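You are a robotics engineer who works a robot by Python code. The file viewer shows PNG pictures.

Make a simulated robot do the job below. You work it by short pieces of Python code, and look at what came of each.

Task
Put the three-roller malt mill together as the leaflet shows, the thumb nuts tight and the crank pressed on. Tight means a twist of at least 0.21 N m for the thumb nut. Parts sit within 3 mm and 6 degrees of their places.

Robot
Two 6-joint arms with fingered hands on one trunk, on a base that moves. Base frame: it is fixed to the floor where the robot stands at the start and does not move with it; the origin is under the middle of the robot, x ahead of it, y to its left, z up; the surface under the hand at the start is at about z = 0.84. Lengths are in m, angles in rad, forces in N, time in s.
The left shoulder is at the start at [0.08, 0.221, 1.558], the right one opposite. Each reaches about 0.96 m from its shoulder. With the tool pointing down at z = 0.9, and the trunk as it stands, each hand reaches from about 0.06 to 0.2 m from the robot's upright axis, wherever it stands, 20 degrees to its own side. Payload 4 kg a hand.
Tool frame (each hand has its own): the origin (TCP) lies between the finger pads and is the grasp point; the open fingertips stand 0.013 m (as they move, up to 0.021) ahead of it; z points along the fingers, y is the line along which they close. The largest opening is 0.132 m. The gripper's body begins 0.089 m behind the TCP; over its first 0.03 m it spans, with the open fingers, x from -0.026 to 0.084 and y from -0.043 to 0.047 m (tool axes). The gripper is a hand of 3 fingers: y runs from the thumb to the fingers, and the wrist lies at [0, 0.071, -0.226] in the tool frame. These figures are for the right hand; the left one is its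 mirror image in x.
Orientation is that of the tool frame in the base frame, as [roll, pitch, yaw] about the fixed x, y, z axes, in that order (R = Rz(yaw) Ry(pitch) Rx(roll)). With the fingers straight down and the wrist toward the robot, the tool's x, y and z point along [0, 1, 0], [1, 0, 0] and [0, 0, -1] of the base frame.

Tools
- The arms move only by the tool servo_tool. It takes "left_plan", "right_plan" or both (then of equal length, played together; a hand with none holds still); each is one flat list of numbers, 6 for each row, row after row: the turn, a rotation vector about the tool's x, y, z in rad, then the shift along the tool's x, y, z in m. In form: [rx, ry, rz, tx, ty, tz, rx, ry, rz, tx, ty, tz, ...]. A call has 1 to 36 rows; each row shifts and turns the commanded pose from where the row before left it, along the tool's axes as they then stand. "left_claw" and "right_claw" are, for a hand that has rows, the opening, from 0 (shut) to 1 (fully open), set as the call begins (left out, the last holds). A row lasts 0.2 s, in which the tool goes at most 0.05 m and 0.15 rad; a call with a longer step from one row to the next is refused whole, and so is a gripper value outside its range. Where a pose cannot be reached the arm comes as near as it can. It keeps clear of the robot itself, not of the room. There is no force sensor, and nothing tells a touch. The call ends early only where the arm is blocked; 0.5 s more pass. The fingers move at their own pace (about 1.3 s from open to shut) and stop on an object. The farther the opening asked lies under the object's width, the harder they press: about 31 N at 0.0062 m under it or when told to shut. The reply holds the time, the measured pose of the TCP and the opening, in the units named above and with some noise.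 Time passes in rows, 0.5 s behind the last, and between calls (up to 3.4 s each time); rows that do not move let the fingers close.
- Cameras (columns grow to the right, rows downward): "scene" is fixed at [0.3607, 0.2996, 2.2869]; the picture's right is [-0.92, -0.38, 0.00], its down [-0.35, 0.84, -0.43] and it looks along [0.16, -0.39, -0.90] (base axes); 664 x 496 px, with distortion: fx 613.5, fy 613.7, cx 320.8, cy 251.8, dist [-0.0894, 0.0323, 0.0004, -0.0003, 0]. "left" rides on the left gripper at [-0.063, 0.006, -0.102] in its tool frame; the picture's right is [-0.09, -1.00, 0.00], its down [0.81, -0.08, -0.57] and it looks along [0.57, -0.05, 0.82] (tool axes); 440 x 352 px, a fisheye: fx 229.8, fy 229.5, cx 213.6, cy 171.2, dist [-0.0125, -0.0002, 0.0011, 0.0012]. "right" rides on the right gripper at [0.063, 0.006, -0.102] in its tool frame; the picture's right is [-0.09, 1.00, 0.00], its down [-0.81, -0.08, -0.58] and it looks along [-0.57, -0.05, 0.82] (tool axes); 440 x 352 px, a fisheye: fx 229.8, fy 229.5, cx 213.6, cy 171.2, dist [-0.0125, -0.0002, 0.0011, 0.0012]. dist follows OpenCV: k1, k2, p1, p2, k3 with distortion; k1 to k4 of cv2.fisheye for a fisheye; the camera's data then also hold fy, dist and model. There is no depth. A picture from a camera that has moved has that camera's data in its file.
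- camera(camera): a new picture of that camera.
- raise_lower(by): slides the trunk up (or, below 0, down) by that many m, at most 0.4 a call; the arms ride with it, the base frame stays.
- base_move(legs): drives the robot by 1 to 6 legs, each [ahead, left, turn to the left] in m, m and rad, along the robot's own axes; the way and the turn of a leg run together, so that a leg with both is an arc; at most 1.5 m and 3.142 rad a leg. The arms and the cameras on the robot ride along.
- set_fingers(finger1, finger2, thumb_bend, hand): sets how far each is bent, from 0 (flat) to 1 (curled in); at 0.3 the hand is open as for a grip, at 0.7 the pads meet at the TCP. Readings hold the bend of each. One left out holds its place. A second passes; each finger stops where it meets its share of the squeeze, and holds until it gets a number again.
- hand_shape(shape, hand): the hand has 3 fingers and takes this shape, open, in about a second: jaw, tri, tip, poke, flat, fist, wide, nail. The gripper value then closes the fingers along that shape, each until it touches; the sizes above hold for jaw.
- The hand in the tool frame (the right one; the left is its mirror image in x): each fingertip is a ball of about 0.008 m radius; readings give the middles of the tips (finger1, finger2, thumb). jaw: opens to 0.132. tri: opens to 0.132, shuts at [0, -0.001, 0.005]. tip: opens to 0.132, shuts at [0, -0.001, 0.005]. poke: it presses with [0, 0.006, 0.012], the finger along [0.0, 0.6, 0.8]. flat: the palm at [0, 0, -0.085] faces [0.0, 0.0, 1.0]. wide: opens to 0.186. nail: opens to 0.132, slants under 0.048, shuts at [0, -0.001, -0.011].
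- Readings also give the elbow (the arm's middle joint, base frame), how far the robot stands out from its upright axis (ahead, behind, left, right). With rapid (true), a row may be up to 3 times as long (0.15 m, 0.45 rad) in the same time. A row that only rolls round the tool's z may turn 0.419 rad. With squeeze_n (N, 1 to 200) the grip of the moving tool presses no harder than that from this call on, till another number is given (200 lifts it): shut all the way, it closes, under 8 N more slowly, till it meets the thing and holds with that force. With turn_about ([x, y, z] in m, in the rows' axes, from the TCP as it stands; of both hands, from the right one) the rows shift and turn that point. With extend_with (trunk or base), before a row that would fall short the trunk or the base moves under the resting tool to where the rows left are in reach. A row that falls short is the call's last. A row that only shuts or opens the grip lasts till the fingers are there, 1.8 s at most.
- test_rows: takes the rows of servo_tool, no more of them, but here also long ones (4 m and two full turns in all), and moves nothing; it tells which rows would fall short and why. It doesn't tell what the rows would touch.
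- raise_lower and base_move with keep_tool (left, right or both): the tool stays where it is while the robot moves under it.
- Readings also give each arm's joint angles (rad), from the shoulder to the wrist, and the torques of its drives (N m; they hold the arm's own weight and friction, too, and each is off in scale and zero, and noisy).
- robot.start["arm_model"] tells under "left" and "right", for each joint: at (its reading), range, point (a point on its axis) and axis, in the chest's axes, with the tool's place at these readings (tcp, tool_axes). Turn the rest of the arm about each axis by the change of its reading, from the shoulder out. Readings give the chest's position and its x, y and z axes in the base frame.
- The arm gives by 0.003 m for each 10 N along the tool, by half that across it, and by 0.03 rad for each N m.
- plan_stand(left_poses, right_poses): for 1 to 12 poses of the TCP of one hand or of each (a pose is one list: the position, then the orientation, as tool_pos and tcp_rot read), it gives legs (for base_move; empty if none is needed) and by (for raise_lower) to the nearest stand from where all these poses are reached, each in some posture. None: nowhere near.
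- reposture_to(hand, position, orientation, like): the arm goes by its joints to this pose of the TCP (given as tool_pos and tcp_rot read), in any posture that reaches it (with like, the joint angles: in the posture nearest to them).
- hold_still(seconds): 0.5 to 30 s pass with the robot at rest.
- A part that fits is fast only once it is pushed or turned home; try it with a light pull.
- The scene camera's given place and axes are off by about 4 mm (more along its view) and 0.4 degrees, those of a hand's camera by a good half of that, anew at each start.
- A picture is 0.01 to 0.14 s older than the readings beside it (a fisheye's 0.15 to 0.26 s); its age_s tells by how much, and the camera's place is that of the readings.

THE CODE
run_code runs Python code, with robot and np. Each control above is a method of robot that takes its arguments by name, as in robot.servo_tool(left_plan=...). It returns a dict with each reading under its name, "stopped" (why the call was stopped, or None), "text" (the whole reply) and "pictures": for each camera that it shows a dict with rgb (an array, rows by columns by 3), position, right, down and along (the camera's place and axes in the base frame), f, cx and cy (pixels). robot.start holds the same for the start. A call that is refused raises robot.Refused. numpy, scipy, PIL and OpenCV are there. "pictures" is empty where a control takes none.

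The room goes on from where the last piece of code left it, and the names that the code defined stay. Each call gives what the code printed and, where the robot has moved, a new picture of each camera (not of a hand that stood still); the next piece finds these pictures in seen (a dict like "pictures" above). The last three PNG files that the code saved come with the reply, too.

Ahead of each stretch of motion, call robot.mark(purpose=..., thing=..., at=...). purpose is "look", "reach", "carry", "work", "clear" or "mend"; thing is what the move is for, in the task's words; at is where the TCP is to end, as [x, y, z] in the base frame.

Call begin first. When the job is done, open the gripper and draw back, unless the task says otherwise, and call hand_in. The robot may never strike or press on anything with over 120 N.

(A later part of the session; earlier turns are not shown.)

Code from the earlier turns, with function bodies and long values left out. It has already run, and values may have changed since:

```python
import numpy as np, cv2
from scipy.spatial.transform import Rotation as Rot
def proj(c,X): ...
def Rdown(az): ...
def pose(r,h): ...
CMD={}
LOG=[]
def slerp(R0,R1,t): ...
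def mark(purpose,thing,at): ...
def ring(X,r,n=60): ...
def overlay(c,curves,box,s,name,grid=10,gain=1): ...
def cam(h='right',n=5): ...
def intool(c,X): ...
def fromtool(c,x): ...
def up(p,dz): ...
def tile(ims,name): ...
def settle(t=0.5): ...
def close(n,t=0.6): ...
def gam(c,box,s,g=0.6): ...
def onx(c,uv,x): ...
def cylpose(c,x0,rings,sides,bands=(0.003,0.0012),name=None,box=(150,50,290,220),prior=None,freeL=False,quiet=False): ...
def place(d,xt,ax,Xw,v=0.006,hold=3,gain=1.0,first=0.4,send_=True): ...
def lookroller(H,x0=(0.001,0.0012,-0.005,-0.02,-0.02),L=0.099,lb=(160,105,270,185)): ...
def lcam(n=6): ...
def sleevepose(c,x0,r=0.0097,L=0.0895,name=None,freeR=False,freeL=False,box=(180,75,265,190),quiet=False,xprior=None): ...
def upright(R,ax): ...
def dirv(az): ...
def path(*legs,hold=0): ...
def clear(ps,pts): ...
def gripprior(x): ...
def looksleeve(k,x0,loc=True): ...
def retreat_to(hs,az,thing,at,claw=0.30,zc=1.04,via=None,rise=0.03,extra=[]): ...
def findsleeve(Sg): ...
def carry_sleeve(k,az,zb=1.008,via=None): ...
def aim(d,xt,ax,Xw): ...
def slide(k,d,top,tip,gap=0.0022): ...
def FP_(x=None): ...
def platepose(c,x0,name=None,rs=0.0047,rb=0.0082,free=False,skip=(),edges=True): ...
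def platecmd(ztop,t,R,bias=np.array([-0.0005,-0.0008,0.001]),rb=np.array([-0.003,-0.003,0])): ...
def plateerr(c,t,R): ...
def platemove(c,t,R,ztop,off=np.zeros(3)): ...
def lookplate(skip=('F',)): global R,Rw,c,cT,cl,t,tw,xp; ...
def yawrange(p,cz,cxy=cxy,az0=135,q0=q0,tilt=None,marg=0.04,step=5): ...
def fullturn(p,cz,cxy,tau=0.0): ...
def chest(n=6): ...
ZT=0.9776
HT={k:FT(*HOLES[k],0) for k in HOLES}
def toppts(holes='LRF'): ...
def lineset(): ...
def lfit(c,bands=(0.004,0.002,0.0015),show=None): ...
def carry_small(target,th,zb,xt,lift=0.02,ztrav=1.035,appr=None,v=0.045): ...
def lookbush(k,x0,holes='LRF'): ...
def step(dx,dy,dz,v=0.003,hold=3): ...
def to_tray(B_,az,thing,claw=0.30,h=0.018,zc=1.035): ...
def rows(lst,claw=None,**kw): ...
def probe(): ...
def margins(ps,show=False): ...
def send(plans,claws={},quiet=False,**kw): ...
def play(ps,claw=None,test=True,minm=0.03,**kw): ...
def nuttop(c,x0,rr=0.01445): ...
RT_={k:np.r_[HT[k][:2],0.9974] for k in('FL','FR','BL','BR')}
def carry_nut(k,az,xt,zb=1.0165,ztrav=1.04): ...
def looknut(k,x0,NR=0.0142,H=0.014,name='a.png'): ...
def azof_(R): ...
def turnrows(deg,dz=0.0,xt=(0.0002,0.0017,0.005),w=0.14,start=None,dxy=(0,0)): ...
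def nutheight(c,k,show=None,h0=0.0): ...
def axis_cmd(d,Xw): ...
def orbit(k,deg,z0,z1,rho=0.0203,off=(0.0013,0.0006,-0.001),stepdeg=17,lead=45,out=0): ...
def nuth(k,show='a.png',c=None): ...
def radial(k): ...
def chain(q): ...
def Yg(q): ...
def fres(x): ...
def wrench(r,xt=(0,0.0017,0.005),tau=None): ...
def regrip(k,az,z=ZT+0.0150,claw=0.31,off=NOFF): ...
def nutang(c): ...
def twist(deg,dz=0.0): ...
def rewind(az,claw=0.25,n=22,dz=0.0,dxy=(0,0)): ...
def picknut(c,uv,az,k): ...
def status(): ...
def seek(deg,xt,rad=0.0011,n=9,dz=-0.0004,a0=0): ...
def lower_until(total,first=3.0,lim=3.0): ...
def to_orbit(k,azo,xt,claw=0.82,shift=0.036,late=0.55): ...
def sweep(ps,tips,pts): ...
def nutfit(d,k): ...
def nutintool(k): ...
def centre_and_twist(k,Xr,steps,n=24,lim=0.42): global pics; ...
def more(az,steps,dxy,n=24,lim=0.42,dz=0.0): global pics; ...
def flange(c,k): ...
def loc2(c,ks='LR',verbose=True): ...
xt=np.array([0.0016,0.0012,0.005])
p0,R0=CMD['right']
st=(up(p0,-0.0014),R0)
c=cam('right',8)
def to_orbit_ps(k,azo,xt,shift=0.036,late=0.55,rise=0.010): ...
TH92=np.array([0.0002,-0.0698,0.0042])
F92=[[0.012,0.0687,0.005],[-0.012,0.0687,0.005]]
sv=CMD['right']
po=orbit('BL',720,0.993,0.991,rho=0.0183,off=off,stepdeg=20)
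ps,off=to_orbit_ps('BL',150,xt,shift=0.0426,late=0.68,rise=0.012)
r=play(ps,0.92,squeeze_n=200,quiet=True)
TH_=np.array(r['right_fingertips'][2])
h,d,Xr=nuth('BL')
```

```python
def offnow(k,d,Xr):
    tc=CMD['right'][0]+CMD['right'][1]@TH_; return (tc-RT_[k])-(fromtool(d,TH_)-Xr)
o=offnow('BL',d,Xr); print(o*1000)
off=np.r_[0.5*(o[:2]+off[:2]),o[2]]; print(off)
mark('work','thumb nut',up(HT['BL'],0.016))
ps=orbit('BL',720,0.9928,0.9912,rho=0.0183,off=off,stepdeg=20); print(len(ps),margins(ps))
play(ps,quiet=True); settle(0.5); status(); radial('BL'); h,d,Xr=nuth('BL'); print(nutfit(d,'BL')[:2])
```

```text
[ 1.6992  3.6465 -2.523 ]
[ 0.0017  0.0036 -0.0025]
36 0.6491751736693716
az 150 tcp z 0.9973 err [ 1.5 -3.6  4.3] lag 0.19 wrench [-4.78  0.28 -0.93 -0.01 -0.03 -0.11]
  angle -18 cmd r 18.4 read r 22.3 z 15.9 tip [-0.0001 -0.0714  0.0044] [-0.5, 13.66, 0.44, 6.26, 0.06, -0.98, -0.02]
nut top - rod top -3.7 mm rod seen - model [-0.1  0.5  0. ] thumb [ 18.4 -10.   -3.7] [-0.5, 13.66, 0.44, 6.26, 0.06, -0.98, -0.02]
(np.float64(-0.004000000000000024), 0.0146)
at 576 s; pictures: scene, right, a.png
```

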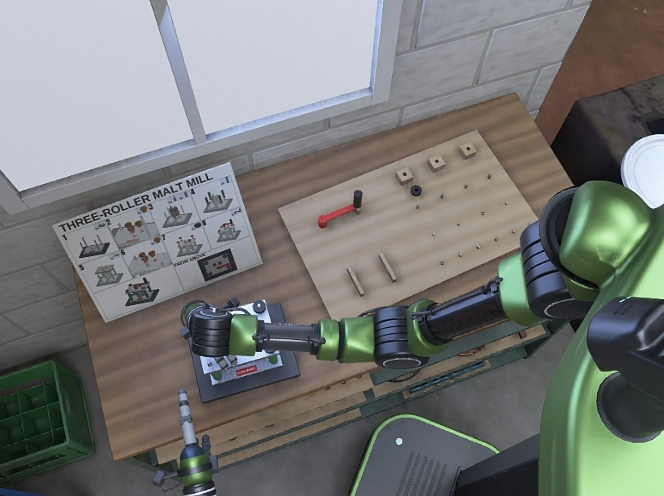

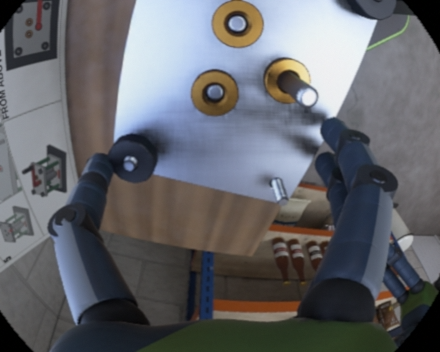

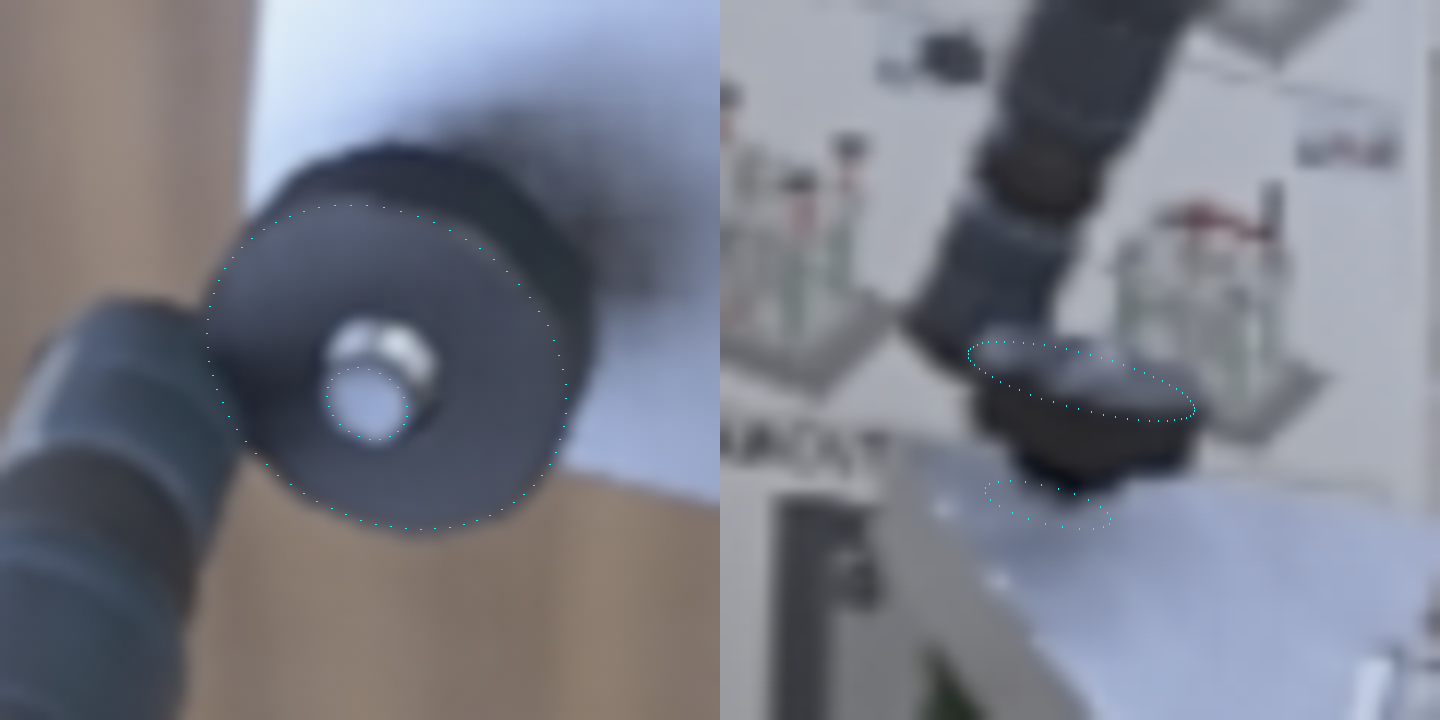

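```python
off[2]=-0.004
ps=orbit('BL',720,0.9903,0.9888,rho=0.0183,off=off,stepdeg=20); print(len(ps),margins(ps))
play(ps,quiet=True); settle(0.5); status(); radial('BL'); h,d,Xr=nuth('BL'); print(nutfit(d,'BL')[:2])
```

```text
36 0.6558986599059604
az 150 tcp z 0.9939 err [ 1.3 -1.8  4.8] lag 0.19 wrench [-5.03  0.87 -2.02  0.04  0.02 -0.07]
  angle -18 cmd r 18.4 read r 21.5 z 14.2 tip [-0.0002 -0.0713  0.0026] [-0.54, 13.41, 0.71, 5.65, 0.38, -1.04, -0.01]
nut top - rod top -6.0 mm rod seen - model [-0.1  0.2  0. ] thumb [17.6 -9.5 -4.9] [-0.54, 13.41, 0.71, 5.65, 0.38, -1.04, -0.01]
(np.float64(-0.0063000000000000105), 0.0148)
at 584 s; pictures: scene, right, a.png
```

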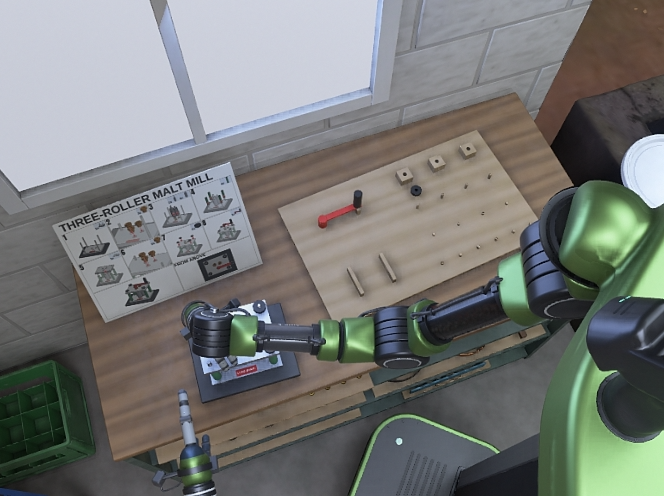

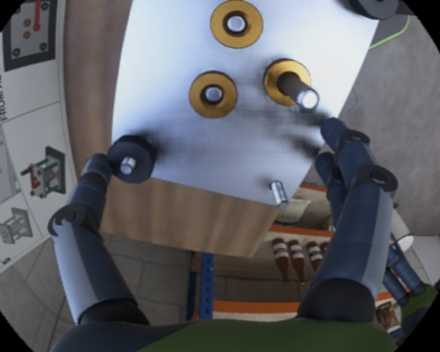

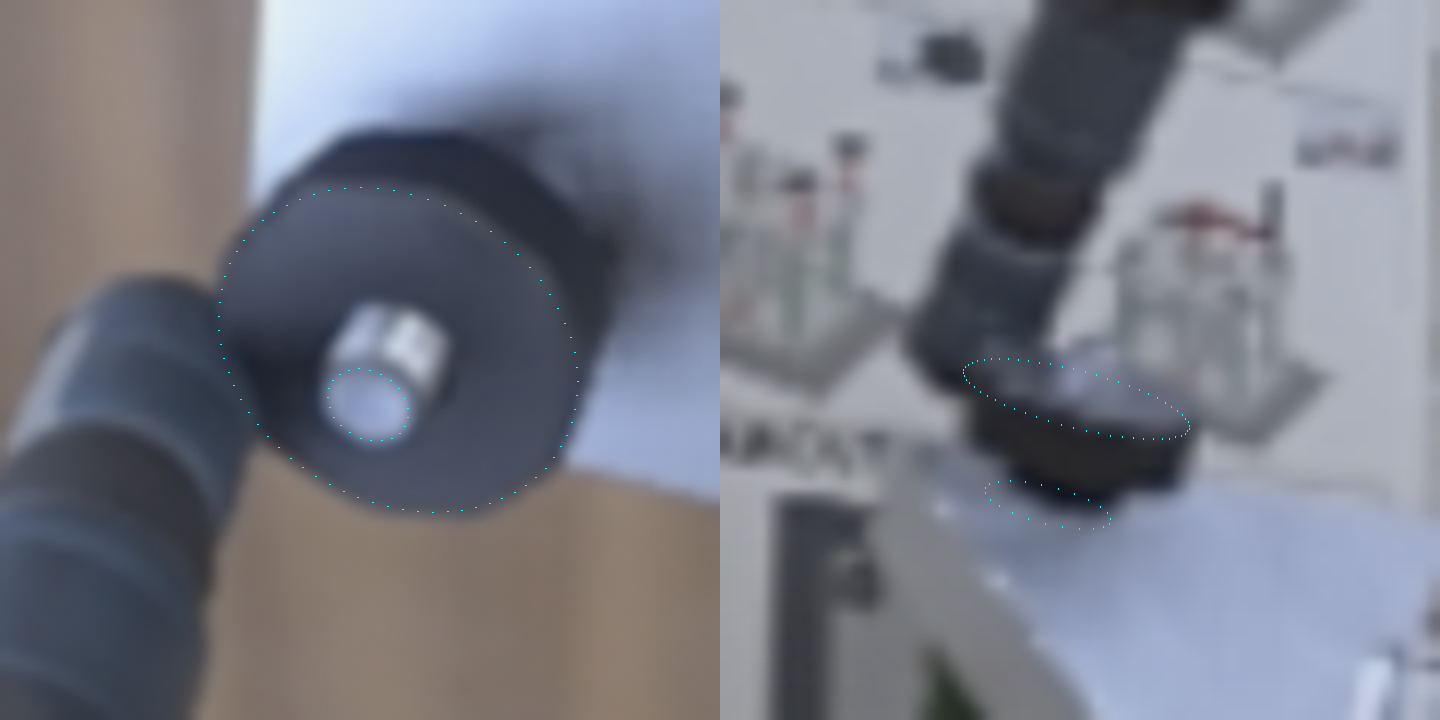

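```python
def regrip2(k,az,z,off,claw=0.31,lift=0.008,n=5):
    p0,R0=CMD['right']; Re=Rdown(az); pe=np.r_[(RT_[k]+off-Re@np.array([0,0.0014,0]))[:2],z]
    ps=[(p0+(pe-p0)*f+[0,0,dz],slerp(R0,Re,g)) for f,g,dz in ((0.2,0.0,0.002),(0.5,0.03,0.005),(0.8,0.08,lift))]
    play(ps,test=False,quiet=True)
    ps=[]
    for i in range(n):
        f=(i+1)/n; ps.append((p0+(pe-p0)*min(1,0.8+0.2*(i+1)/2)+[0,0,lift*min(1,(1-f)*2.5)],slerp(R0,Re,0.08+0.92*min(1,f**1.3*1.1))))
    return play(ps+[ps[-1]]*2,claw,quiet=True)
mark('reach','thumb nut',up(HT['BL'],0.015))
r=regrip2('BL',178,0.9905,np.array([0.0020,0.0030,0])); status(); c,Xr=nutintool('BL')
```

```text
az 178 tcp z 0.9938 err [ 0.4 -3.4  3.3] lag 0.27 wrench [ 0.33 -0.   -0.3  -0.02  0.03 -0.08]
rod top in tool [-0.0018  0.0029 -0.003 ]
at 588 s; pictures: scene, right, a.png
```

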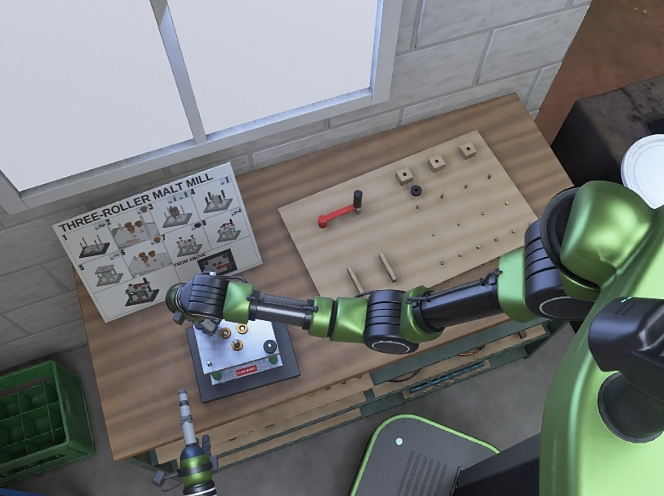

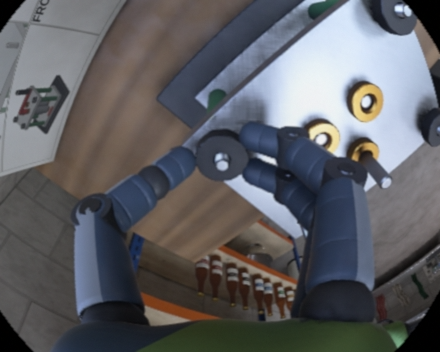

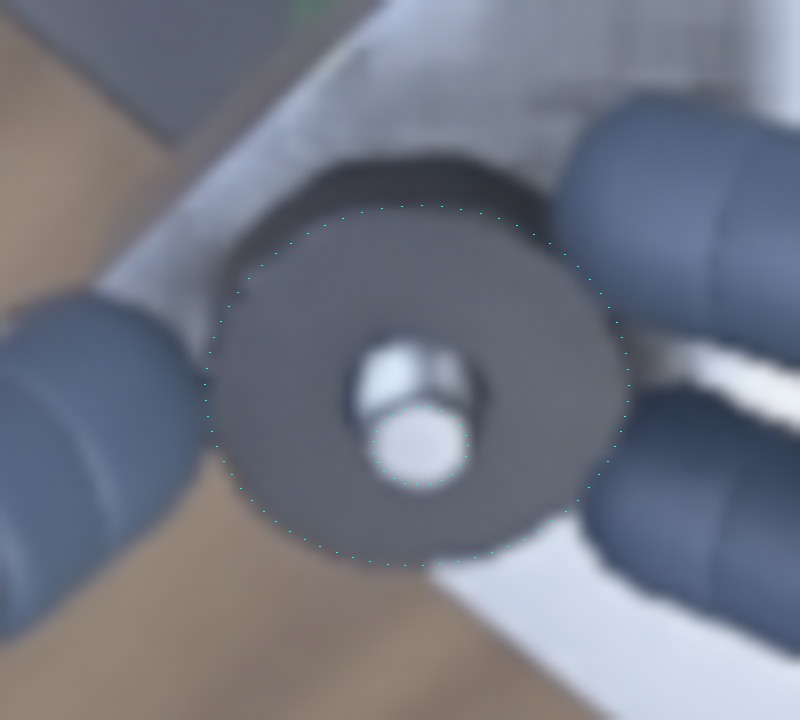

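```python
W=centre_and_twist('BL',Xr,[35,30,28],n=25,lim=0.5)
```

```text
shift [-1.4  2.4 -2.2]
az 178 tcp z 0.9916 err [ 0.6 -3.1  3.3] lag 0.27 wrench [ 0.54  0.01 -0.69 -0.1   0.04 -0.05]
w 0.0211 [[0.0113, 0.0186, 0.0043], [-0.0122, 0.016, 0.0046], [-0.0004, -0.0193, 0.0032]]
az 178 tcp z 0.9912 err [ 0.2 -3.   2.9] lag 0.21 wrench [ 1.71  0.13  2.51 -0.01 -0.01  0.07]
az 143 lag deg -0.08 err [-0.1 -3.4  4.8] wrench [-2.39 -0.22  0.61 -0.06 -0.02 -0.11] [[0.012, 0.0155, 0.005], [-0.0121, 0.0135, 0.0032], [-0.0004, -0.017, 0.0029]]
az 113 lag deg -0.05 err [ 1.7 -2.8  4. ] wrench [-3.61  1.58  2.03 -0.07 -0.   -0.14] [[0.012, 0.0155, 0.005], [-0.0121, 0.0135, 0.0032], [-0.0004, -0.017, 0.0029]]
az 85 lag deg 0.44 err [ 3.2 -2.8  4. ] wrench [-2.87  3.86  1.36  0.05  0.03 -0.27] [[0.012, 0.0155, 0.005], [-0.0121, 0.0135, 0.0032], [-0.0004, -0.017, 0.0029]]
at 597 s; pictures: scene, right, a.png
```

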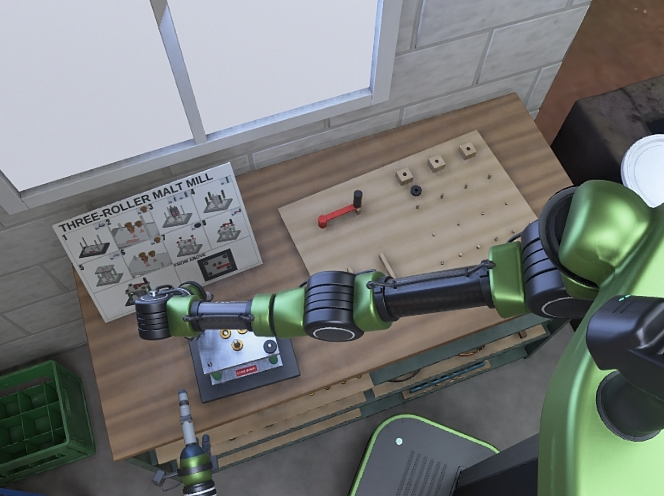

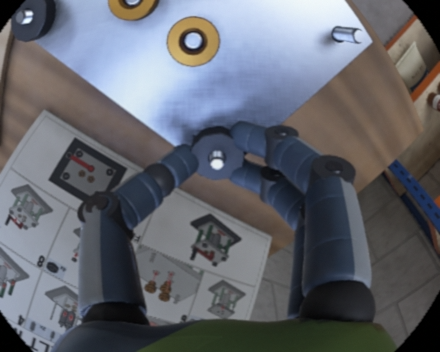

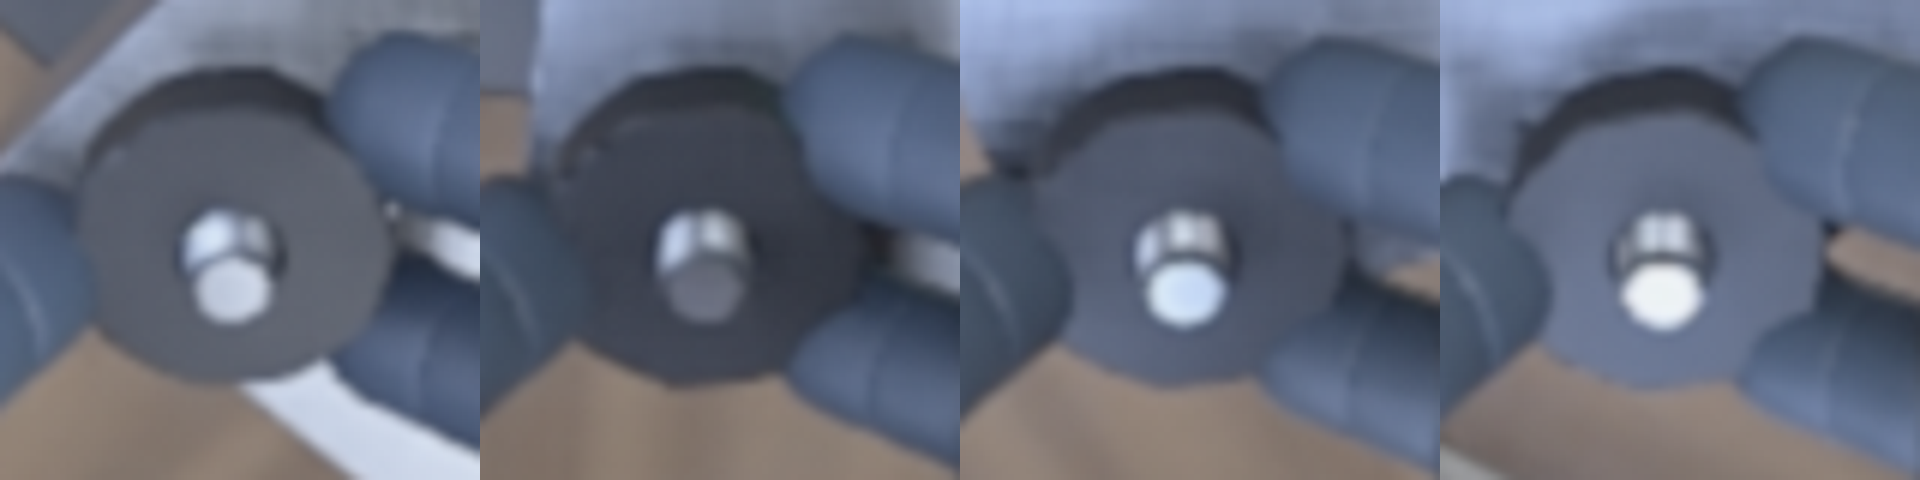

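```python
print(len(LOG),type(LOG[-1]),len(LOG[-1]))
def logrow(l):
    r=[x for x in l if isinstance(x,dict) and 'right_fingertips' in x][0]
    p,Rr=pose(r,'right'); return r,p,Rr
for i,l in enumerate(LOG[-110:]):
    try: r,p,Rr=logrow(l)
    except Exception as e: print('x',e); break
    t=np.array(r['right_fingertips'])
    if p[2]<0.998 and abs(t[2,1])<0.0215: print(i,p.round(4),'az %.0f'%azof_(Rr),(t[:,1:]*1000).round(1).tolist(),wrench(r)[0][[0,1,2,5]].round(2))
```

```text
248 <class 'tuple'> 2
0 [ 0.6931 -0.0204  0.9923] az 155 [[14.6, 4.9], [14.2, 4.9], [-17.7, 3.8]] [-0.2  -0.22  1.18 -0.02]
1 [ 0.6931 -0.0204  0.9921] az 155 [[14.6, 4.9], [14.2, 4.9], [-17.7, 3.8]] [ 0.74  0.08 -1.22 -0.1 ]
6 [ 0.2775 -0.5542  0.8743] az 33 [[17.3, 6.3], [17.5, 5.2], [-16.8, 4.4]] [0.22 0.46 0.31 0.03]
9 [0.7228 0.0022 0.9947] az 101 [[15.3, 4.9], [15.7, 5.4], [-16.8, 4.4]] [ 0.38 -0.08  0.31  0.04]
10 [0.7231 0.0019 0.9933] az 101 [[16.0, 5.2], [15.7, 5.4], [-16.8, 4.4]] [ 0.61  0.3  -0.37 -0.02]
11 [0.7232 0.0017 0.993 ] az 101 [[16.0, 5.2], [15.7, 5.4], [-16.8, 4.4]] [ 1.91  0.98 -5.98 -0.04]
12 [0.7245 0.0029 0.9918] az 101 [[16.0, 5.2], [15.7, 5.4], [-16.8, 4.4]] [ 1.74  1.09 -3.86 -0.02]
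13 [0.7244 0.0029 0.9918] az 101 [[16.0, 5.2], [15.7, 5.4], [-16.8, 4.4]] [ 0.13  0.61 -3.97  0.03]
14 [0.7228 0.002  0.9904] az 102 [[18.6, 4.3], [19.5, 3.6], [-17.7, 1.7]] [-0.33 -0.3  -1.9   0.02]
18 [ 0.222  -0.6634  0.8758] az 30 [[18.2, 5.0], [16.0, 4.8], [-16.2, 4.3]] [-0.07  0.08 -0.12  0.06]
22 [0.6879 0.017  0.9958] az 129 [[15.5, 5.2], [15.4, 4.0], [-16.2, 4.3]] [-0.08 -0.18  1.   -0.01]
23 [0.6865 0.0175 0.9934] az 129 [[15.5, 5.2], [15.4, 4.0], [-16.2, 4.3]] [ 0.61  0.21 -2.09 -0.01]
27 [ 0.6544 -0.3219  0.8713] az 132 [[19.4, 4.2], [18.6, 4.5], [-19.1, 4.4]] [-0.13  0.01  0.19 -0.03]
32 [ 0.6191 -0.0036  0.9971] az -180 [[20.3, 4.5], [18.0, 5.3], [-17.8, 4.5]] [ 0.7  -4.52  0.2  -0.06]
33 [ 0.6205 -0.0039  0.996 ] az -180 [[20.3, 4.5], [18.0, 5.3], [-17.8, 4.5]] [ 3.18 -2.37 -7.38  0.04]
34 [ 0.6186 -0.0073  0.9954] az 101 [[17.9, 4.3], [18.0, 5.3], [-17.8, 4.5]] [ 2.48  1.48 -6.99 -0.12]
46 [ 0.6182 -0.0029  0.9921] az 180 [[20.2, 4.8], [18.0, 4.6], [-19.5, 4.3]] [ 0.26 -0.49  0.81 -0.01]
47 [ 0.6198 -0.0043  0.9922] az 155 [[19.0, 5.5], [17.0, 5.0], [-19.5, 4.3]] [ 0.01 -1.49  1.75 -0.11]
48 [ 0.6195 -0.0059  0.9917] az 128 [[19.0, 5.5], [17.0, 5.0], [-18.4, 2.9]] [-0.23  0.08 -1.13 -0.15]
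49 [ 0.62   -0.0063  0.9915] az 101 [[19.0, 5.5], [17.0, 5.0], [-18.4, 2.9]] [-3.23  0.8   0.75 -0.24]
51 [ 0.6183 -0.0055  0.9917] az 170 [[21.6, 5.3], [19.0, 5.5], [-18.3, 2.9]] [ 1.44  0.17 -0.63  0.06]
52 [ 0.6177 -0.0079  0.9907] az 148 [[15.0, 4.2], [19.0, 5.5], [-16.7, 2.1]] [ 2.97  6.67  0.1  -0.22]
53 [ 0.6153 -0.0099  0.9911] az 127 [[13.7, 4.2], [19.9, 5.3], [-16.7, 2.1]] [ 7.43  7.04 -0.02 -0.49]
57 [ 0.416  -0.4347  0.8714] az 105 [[19.8, 5.4], [15.8, 4.9], [-19.3, 2.7]] [ 0.17 -0.62 -0.64  0.02]
62 [ 0.6803 -0.0776  0.9959] az 170 [[20.0, 4.0], [16.2, 4.9], [-19.2, 3.0]] [ 1.79 -2.42 -2.73 -0.01]
63 [ 0.6807 -0.0813  0.9957] az 86 [[19.6, 4.0], [15.0, 5.6], [-18.9, 4.2]] [ 0.01  0.03 -3.62 -0.11]
71 [ 0.6773 -0.0824  0.9909] az 136 [[17.0, 4.0], [15.3, 3.6], [-17.1, 2.2]] [ 3.47  5.53  0.5  -0.06]
72 [ 0.6756 -0.0812  0.9915] az 110 [[15.8, 3.7], [15.3, 3.6], [-18.2, 2.3]] [ 5.02  3.5  -2.5  -0.14]
73 [ 0.6752 -0.0803  0.9905] az 84 [[15.8, 3.7], [15.3, 3.6], [-18.2, 2.3]] [ 2.52  2.75 -2.09 -0.11]
75 [ 0.6784 -0.0797  0.9916] az 168 [[18.0, 4.1], [18.8, 5.4], [-18.5, 2.9]] [ 0.37 -0.16 -4.06  0.1 ]
76 [ 0.6785 -0.0805  0.9913] az 138 [[18.0, 4.1], [16.9, 5.2], [-18.5, 2.9]] [ 1.09 -0.08 -2.4  -0.05]
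77 [ 0.6784 -0.0807  0.9925] az 112 [[17.3, 5.6], [16.9, 5.2], [-18.5, 2.9]] [-2.27  0.61 -2.64 -0.19]
78 [ 0.6779 -0.0811  0.9912] az 86 [[17.3, 5.6], [16.9, 5.2], [-18.5, 2.9]] [-2.86 -0.61 -3.19 -0.17]
80 [ 0.6785 -0.0802  0.9922] az 168 [[20.3, 5.7], [18.2, 4.1], [-18.7, 3.1]] [ 0.74  0.05 -2.64 -0.11]
81 [ 0.6784 -0.0811  0.9916] az 144 [[17.7, 4.3], [17.4, 4.0], [-18.7, 3.1]] [-0.37  1.59 -0.14 -0.12]
82 [ 0.6769 -0.0826  0.9912] az 124 [[17.7, 4.3], [17.4, 4.0], [-18.7, 3.1]] [-0.33  2.87  1.65 -0.19]
83 [ 0.6766 -0.0824  0.9912] az 104 [[17.7, 4.3], [17.4, 4.0], [-18.7, 3.1]] [ 1.23  2.43  1.13 -0.31]
84 [ 0.6768 -0.0802  0.9917] az 87 [[17.7, 4.3], [17.4, 4.0], [-18.7, 3.1]] [ 1.31  0.28 -1.47 -0.35]
86 [ 0.678  -0.0804  0.9918] az 140 [[17.1, 5.0], [17.7, 5.1], [-19.3, 2.5]] [-0.71  1.54 -1.54 -0.09]
87 [ 0.6752 -0.0822  0.9921] az 121 [[15.2, 4.7], [19.0, 4.4], [-19.3, 2.5]] [ 1.27  2.37 -2.85 -0.32]
88 [ 0.6727 -0.0828  0.9917] az 105 [[14.4, 3.9], [19.0, 4.4], [-19.3, 2.5]] [ 6.51  2.24 -3.53 -0.5 ]
89 [ 0.6711 -0.082   0.9927] az 89 [[10.5, 4.1], [20.5, 5.2], [-17.9, 2.8]] [13.4   0.25 -2.93 -0.41]
93 [ 0.4571 -0.4831  0.8726] az 105 [[21.3, 5.0], [16.7, 5.1], [-18.9, 4.6]] [ 0.16 -0.04  0.27 -0.01]
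106 [0.7851 0.0063 0.9911] az 178 [[18.6, 4.3], [16.0, 4.6], [-19.3, 3.2]] [ 0.26 -0.06  3.6   0.03]
107 [0.7845 0.0051 0.9931] az 143 [[15.5, 5.0], [13.5, 3.2], [-17.0, 2.9]] [-2.39 -0.22  0.61 -0.11]
108 [0.7857 0.0053 0.9923] az 113 [[15.5, 5.0], [13.5, 3.2], [-17.0, 2.9]] [-3.61  1.58  2.03 -0.14]
109 [0.7865 0.0051 0.9923] az 85 [[15.5, 5.0], [13.5, 3.2], [-17.0, 2.9]] [-2.87  3.86  1.36 -0.27]
at 597 s; pictures: none, as the robot has not moved
```

```python
c=cam('right',8); d=loc2(c,'L'); cl=lcam(10); u2,v2=proj(cl,RT_['BL']).round().astype(int)
print('rod in tool',intool(d,RT_['BL']), 'tips above plate',[(fromtool(d,t)[2]-ZT).round(4) for t in c['tips']])
tile([overlay(dict(d,rgb=255*(c['rgb']/255)**0.7),[ring(RT_['BL'],0.0031,24),ring(up(RT_['BL'],-0.0064),0.0146)],(170,110,270,200),8,None,0),overlay(dict(cl,rgb=255*(cl['rgb']/255)**0.7),[ring(up(RT_['BL'],-0.0064),0.0142),ring(HT['BL'],0.008,24)]+[np.array([fromtool(d,t)]) for t in c['tips']],(u2-30,v2-30,u2+30,v2+30),12,None,0).rotate(90,expand=True)],'a.png')
```

```text
localize: n 32 shift mm [-1.   3.3  0.4] rot [-0.0221 -0.0008  0.0031] bias px 0.02 res 0.08 true-cmd mm [-0.6 -3.5  5.2] rot [-0.032  0.001  0.011]
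seed [-1.9 -1.2  0. ] flanges after [array([-0.8,  0.8,  0. ])]
rod in tool [-0.0002 -0.0007 -0.0039] tips above plate [np.float64(0.0104), np.float64(0.0123), np.float64(0.0135)]
at 597 s; pictures: a.png
```

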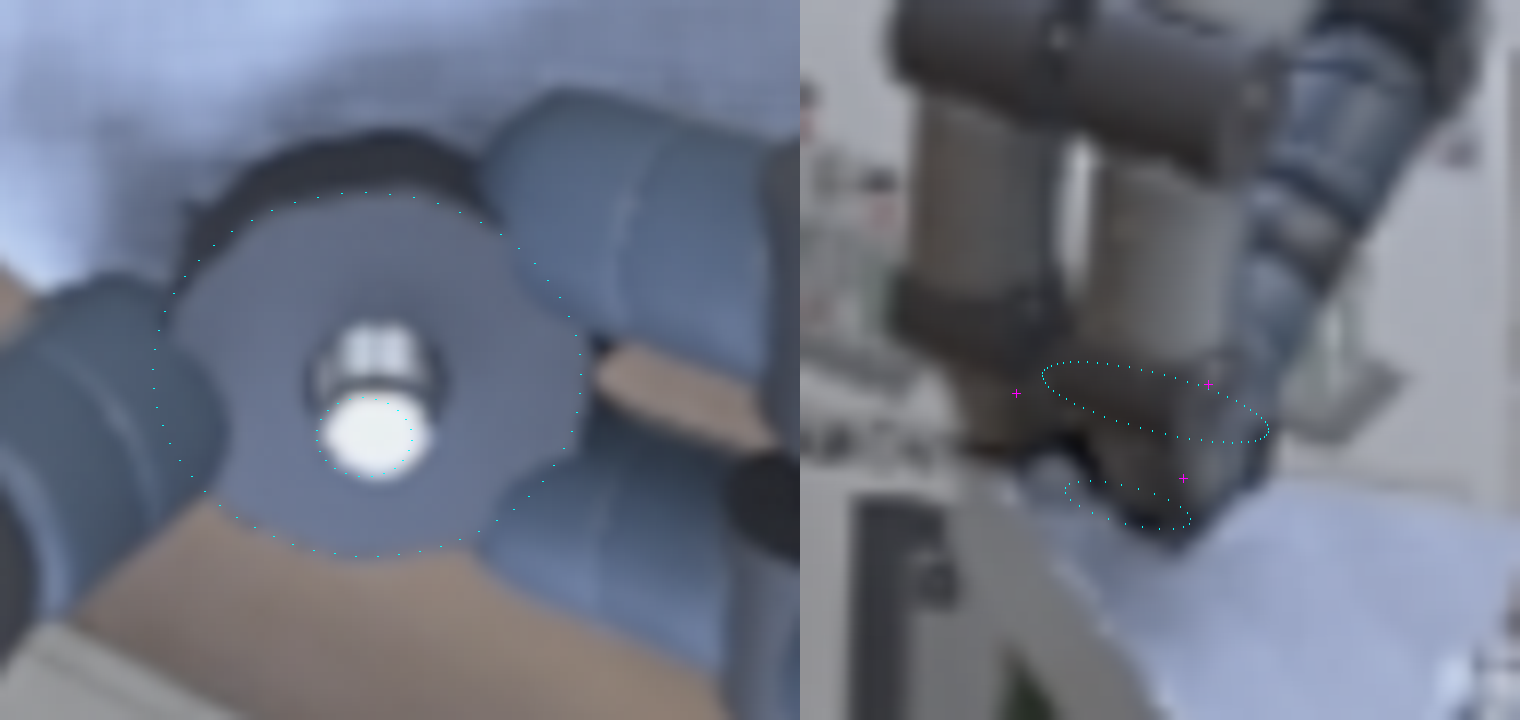

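```python
W=more(160,[25,20,18,12],(0.0003,-0.0004),n=25,lim=0.47,dz=-0.0012)
```

```text
regrip 0.0149 [-7.45 -5.45 -3.11  0.06  0.01 -0.18]
az 135 lag deg 0.01 err [ 2.6 -7.  12.3] wrench [ -4.29  10.17 -14.04   0.04   0.01   0.05] [[0.0123, 0.0181, 0.0081], [-0.0124, -0.0061, -0.0031], [0.0005, -0.0093, -0.0015]]
az 115 lag deg 0.99 err [ 0.7 -9.4 10.8] wrench [ -1.32  13.96 -16.01   0.25   0.08  -0.49] [[0.0123, 0.0181, 0.0081], [-0.0124, -0.0061, -0.0031], [0.0001, -0.01, -0.0022]]
at 606 s; pictures: scene, right, a.png
```

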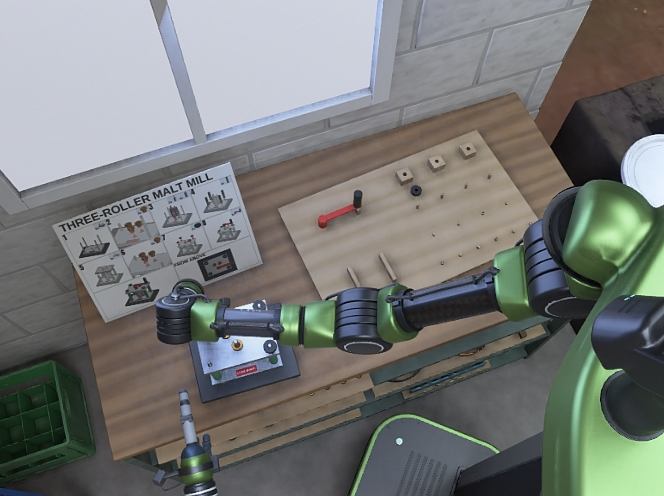

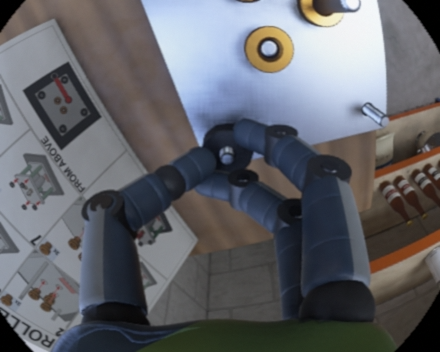

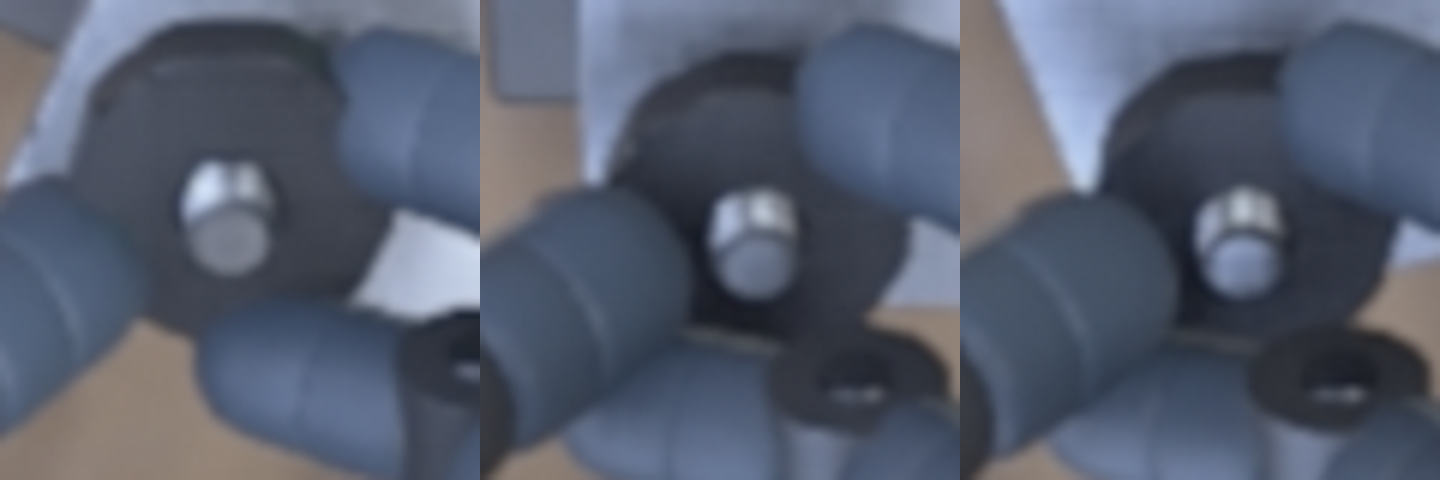

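```python
for l in LOG[-11:]:
    r,p,Rr=logrow(l); t=np.array(r['right_fingertips']); cm=l[0]['right'][0]
    print(p.round(4),((p-cm)*1000).round(1),'az %.0f'%azof_(Rr),'tilt',Rr[:2,2].round(3),(t[:,1:]*1000).round(1).tolist(),wrench(r)[0][[0,1,2,5]].round(2))
c=cam('right',8); d=loc2(c,'L'); cl=lcam(10); u2,v2=proj(cl,RT_['BL']).round().astype(int)
print('rod in tool',intool(d,RT_['BL']), 'tips above plate',[(fromtool(d,t)[2]-ZT).round(4) for t in c['tips']], 'true-reading',(d['tp'][0]-c['tp'][0])*1000)
tile([overlay(dict(d,rgb=255*(c['rgb']/255)**0.7),[ring(RT_['BL'],0.0031,24),ring(up(RT_['BL'],-0.0064),0.0146)],(170,110,270,200),8,None,0),overlay(dict(cl,rgb=255*(cl['rgb']/255)**0.7),[ring(up(RT_['BL'],-0.0064),0.0142),ring(HT['BL'],0.008,24)]+[np.array([fromtool(d,t)]) for t in c['tips']],(u2-30,v2-30,u2+30,v2+30),12,None,0).rotate(90,expand=True)],'a.png')
```

```text
[0.7766 0.0085 1.002 ] [-0.4 -3.7  3.8] az 152 tilt [-0.001 -0.007] [[68.5, 5.1], [68.1, 5.0], [-69.1, 3.7]] [ 0.45 -0.02 -0.13  0.03]
[0.7867 0.0035 0.9938] [ 0.4 -3.4  3.3] az 178 tilt [ 0.    -0.004] [[26.7, 4.7], [26.5, 5.4], [-27.7, 3.6]] [ 0.33 -0.   -0.3  -0.08]
[0.7854 0.0062 0.9916] [ 0.6 -3.1  3.3] az 178 tilt [ 0.    -0.004] [[28.6, 6.2], [29.1, 5.9], [-29.9, 4.5]] [ 0.54  0.01 -0.69 -0.05]
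[0.7851 0.0063 0.9911] [ 0.3 -3.   2.8] az 178 tilt [-0.002 -0.004] [[18.6, 4.3], [16.0, 4.6], [-19.3, 3.2]] [ 0.26 -0.06  3.6   0.03]
[0.7845 0.0051 0.9931] [-0.1 -3.4  4.8] az 143 tilt [-0.002  0.   ] [[15.5, 5.0], [13.5, 3.2], [-17.0, 2.9]] [-2.39 -0.22  0.61 -0.11]
[0.7857 0.0053 0.9923] [ 1.7 -2.8  4. ] az 113 tilt [ 0.001 -0.001] [[15.5, 5.0], [13.5, 3.2], [-17.0, 2.9]] [-3.61  1.58  2.03 -0.14]
[0.7865 0.0051 0.9923] [ 3.2 -2.8  4. ] az 85 tilt [-0.002 -0.009] [[15.5, 5.0], [13.5, 3.2], [-17.0, 2.9]] [-2.87  3.86  1.36 -0.27]
[0.7841 0.0069 0.9918] [-1.  -1.6  4.7] az 160 tilt [ 0.002 -0.005] [[24.4, 4.6], [24.9, 4.8], [-25.3, 4.2]] [ 0.   -0.32 -0.68 -0.07]
[0.7843 0.0084 0.9926] [-0.8 -0.1  5.5] az 160 tilt [ 0.003 -0.003] [[17.5, 6.1], [12.4, 5.9], [-20.4, 4.2]] [ 0.17 -1.95 -4.93  0.05]
[0.7873 0.001  0.9994] [ 2.6 -7.  12.3] az 135 tilt [ 0.02  -0.019] [[18.1, 8.1], [-6.1, -3.1], [-9.3, -1.5]] [ -4.29  10.17 -14.04   0.05]
[ 0.785  -0.0017  0.9979] [ 0.7 -9.4 10.8] az 116 tilt [ 0.014 -0.024] [[18.1, 8.1], [-6.1, -3.1], [-10.0, -2.2]] [ -1.32  13.96 -16.01  -0.49]
localize: n 27 shift mm [-0.6 -0.8  0.4] rot [-0.     -0.      0.0002] bias px -0.02 res 0.05 true-cmd mm [-0.1 -9.5 11.9] rot [-0.024 -0.014  0.016]
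seed [-0.7 -0.   0. ] flanges after [array([-0.6, -0.7,  0. ])]
rod in tool [-0.0013  0.0058  0.0014] tips above plate [np.float64(0.0127), np.float64(0.0247), np.float64(0.0238)] true-reading [-1.2094 -0.8128  0.3772]
at 606 s; pictures: a.png
```

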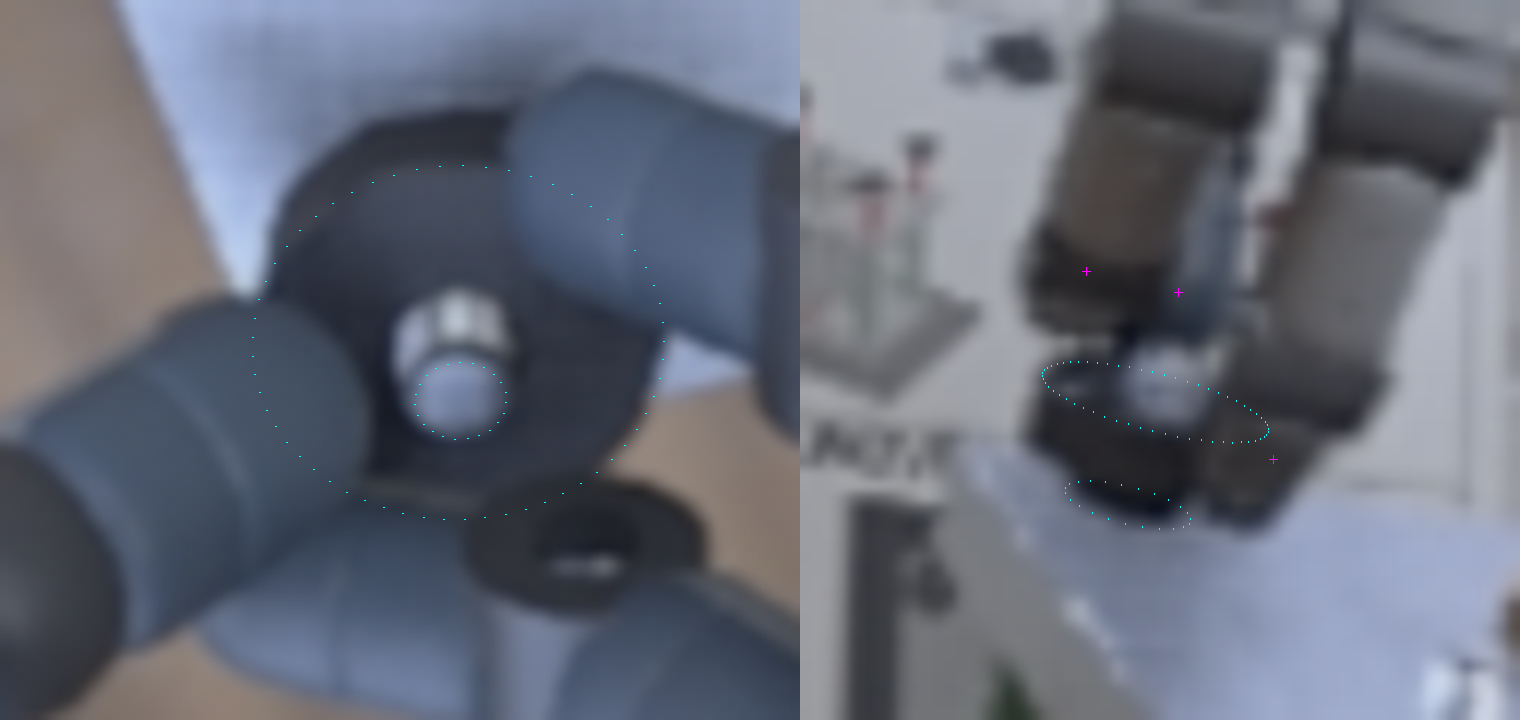

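```python
mark('mend','thumb nut',up(HT['BL'],0.015))
p0,R0=CMD['right']; print(p0)
st=(p0+[0,-0.002,0.008],R0)
ps=[(p0+[0,-0.002,0.004],R0),st,st,st]+turnrows(-45,-0.007,xt=(0,0.0014,0.005),w=0.147,start=st,dxy=(0.0003,0.0005))
ps+=[ps[-1]]*2
r=play(ps,0.33,squeeze_n=25,quiet=True); status(); print(r['right_fingertips'])
c=cam('right',8); d=loc2(c,'LR'); print('rod in tool',intool(d,RT_['BL']),'true z',d['tp'][0][2]); c,Xr=nutintool('BL')
```

```text
[0.7843 0.0077 0.9871]
az 160 tcp z 0.9930 err [-0.4 -2.6  4.9] lag -0.41 wrench [ 0.37  0.08 -0.01  0.01 -0.   -0.05]
[[0.0119, 0.0306, 0.0053], [-0.0123, 0.0296, 0.0048], [-0.0004, -0.0306, 0.0042]]
localize: n 28 shift mm [ 0.4 -1.   0. ] rot [-0.0001  0.0001 -0.0006] bias px -0.02 res 0.07 true-cmd mm [-2.9 -4.2  5. ] rot [-0.009 -0.001 -0.007]
seed [-2.3 -0.2  0. ] flanges after [array([ 0. , -1.5,  0. ]), array([ 0.7, -0.5,  0. ])]
rod in tool [-0.0011  0.     -0.0043] true z 0.9930846039284015
rod top in tool [-0.0018  0.0006 -0.0038]
at 609 s; pictures: scene, right, a.png
```

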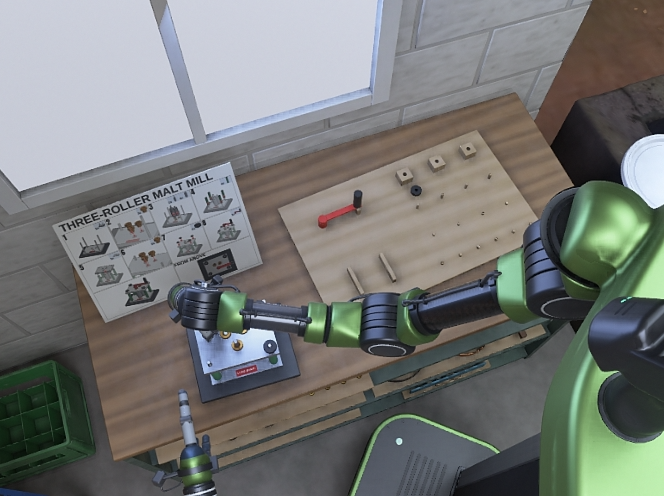

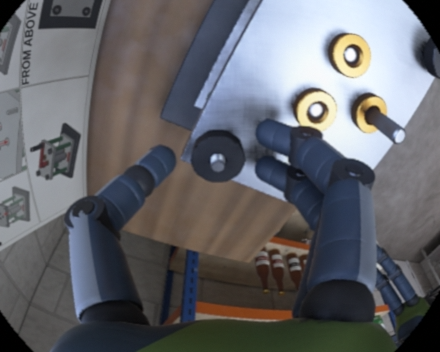

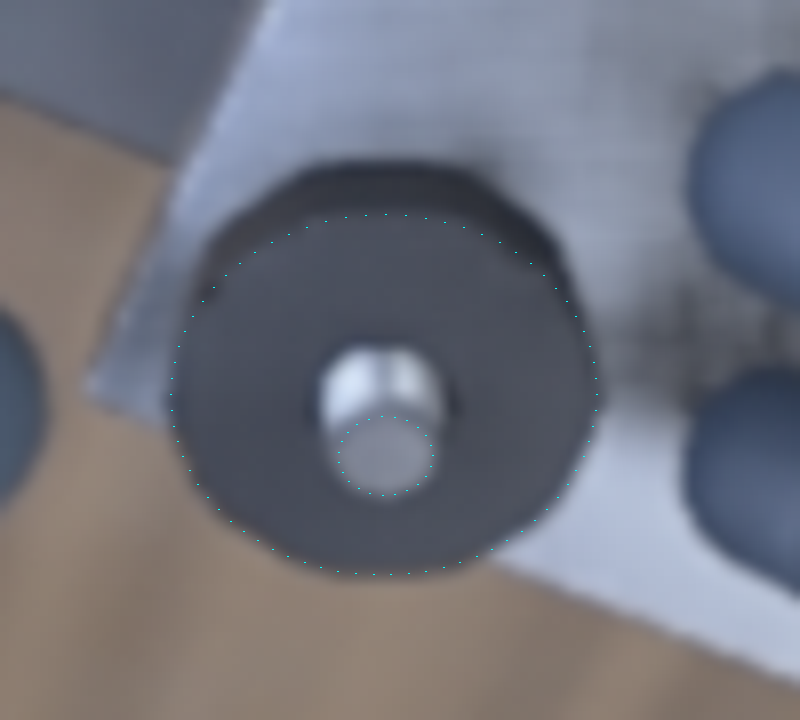

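```python
Xr=np.array([-0.0014,0.0003,-0.0043])
p,Rc=CMD['right']; dv=Rc@(Xr-[0.0,0.0014,-0.0063]); print(dv*1000)
play([(p+dv*0.6,Rc),(p+dv,Rc),(p+dv,Rc)],test=False,quiet=True); status()
c,Xr=nutintool('BL')
```

```text
[ 1.5125  0.9393 -2.    ]
az 160 tcp z 0.9914 err [-0.9 -1.2  5.3] lag -0.24 wrench [ 0.86  0.42 -2.49  0.01  0.02  0.04]
rod top in tool [ 0.0005  0.0015 -0.0046]
at 610 s; pictures: scene, a.png
```

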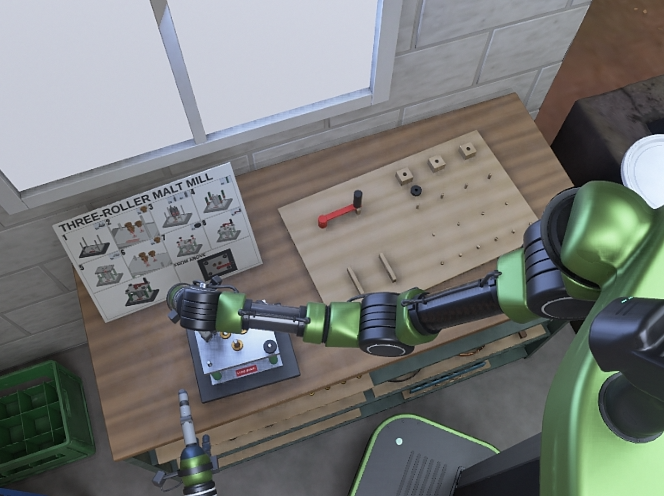

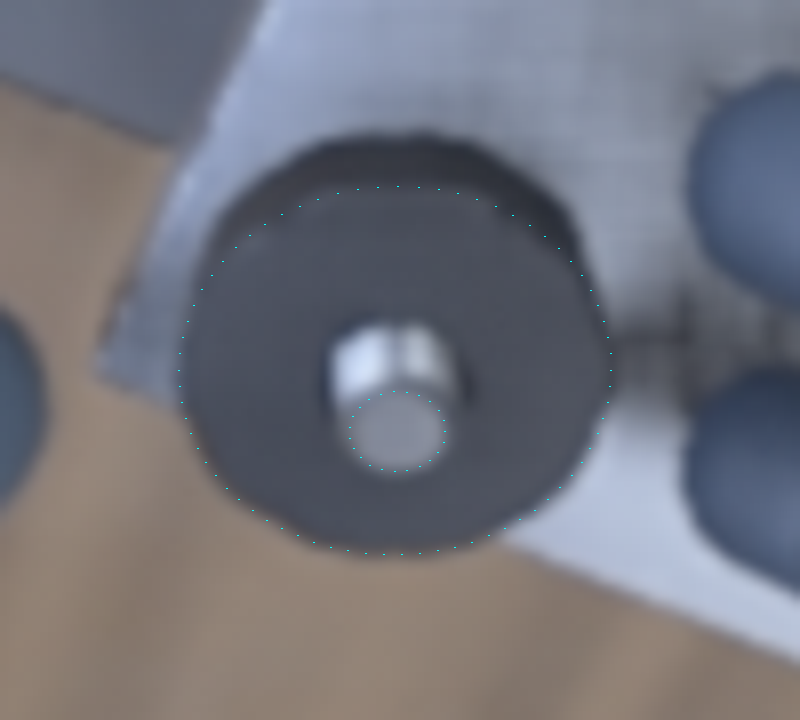

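```python
r=close(22); status(); pics=[nutang(cam('right',6))]; tile(pics,'a.png')
```

```text
w 0.0178 [[0.0118, 0.0169, 0.0054], [-0.0124, 0.0093, 0.0039], [0.0002, -0.0154, 0.0023]]
az 160 tcp z 0.9928 err [-0.4 -1.4  6.7] lag 0.22 wrench [ 0.11 -1.61 -6.8  -0.   -0.   -0.23]
at 612 s; pictures: scene, right, a.png
```

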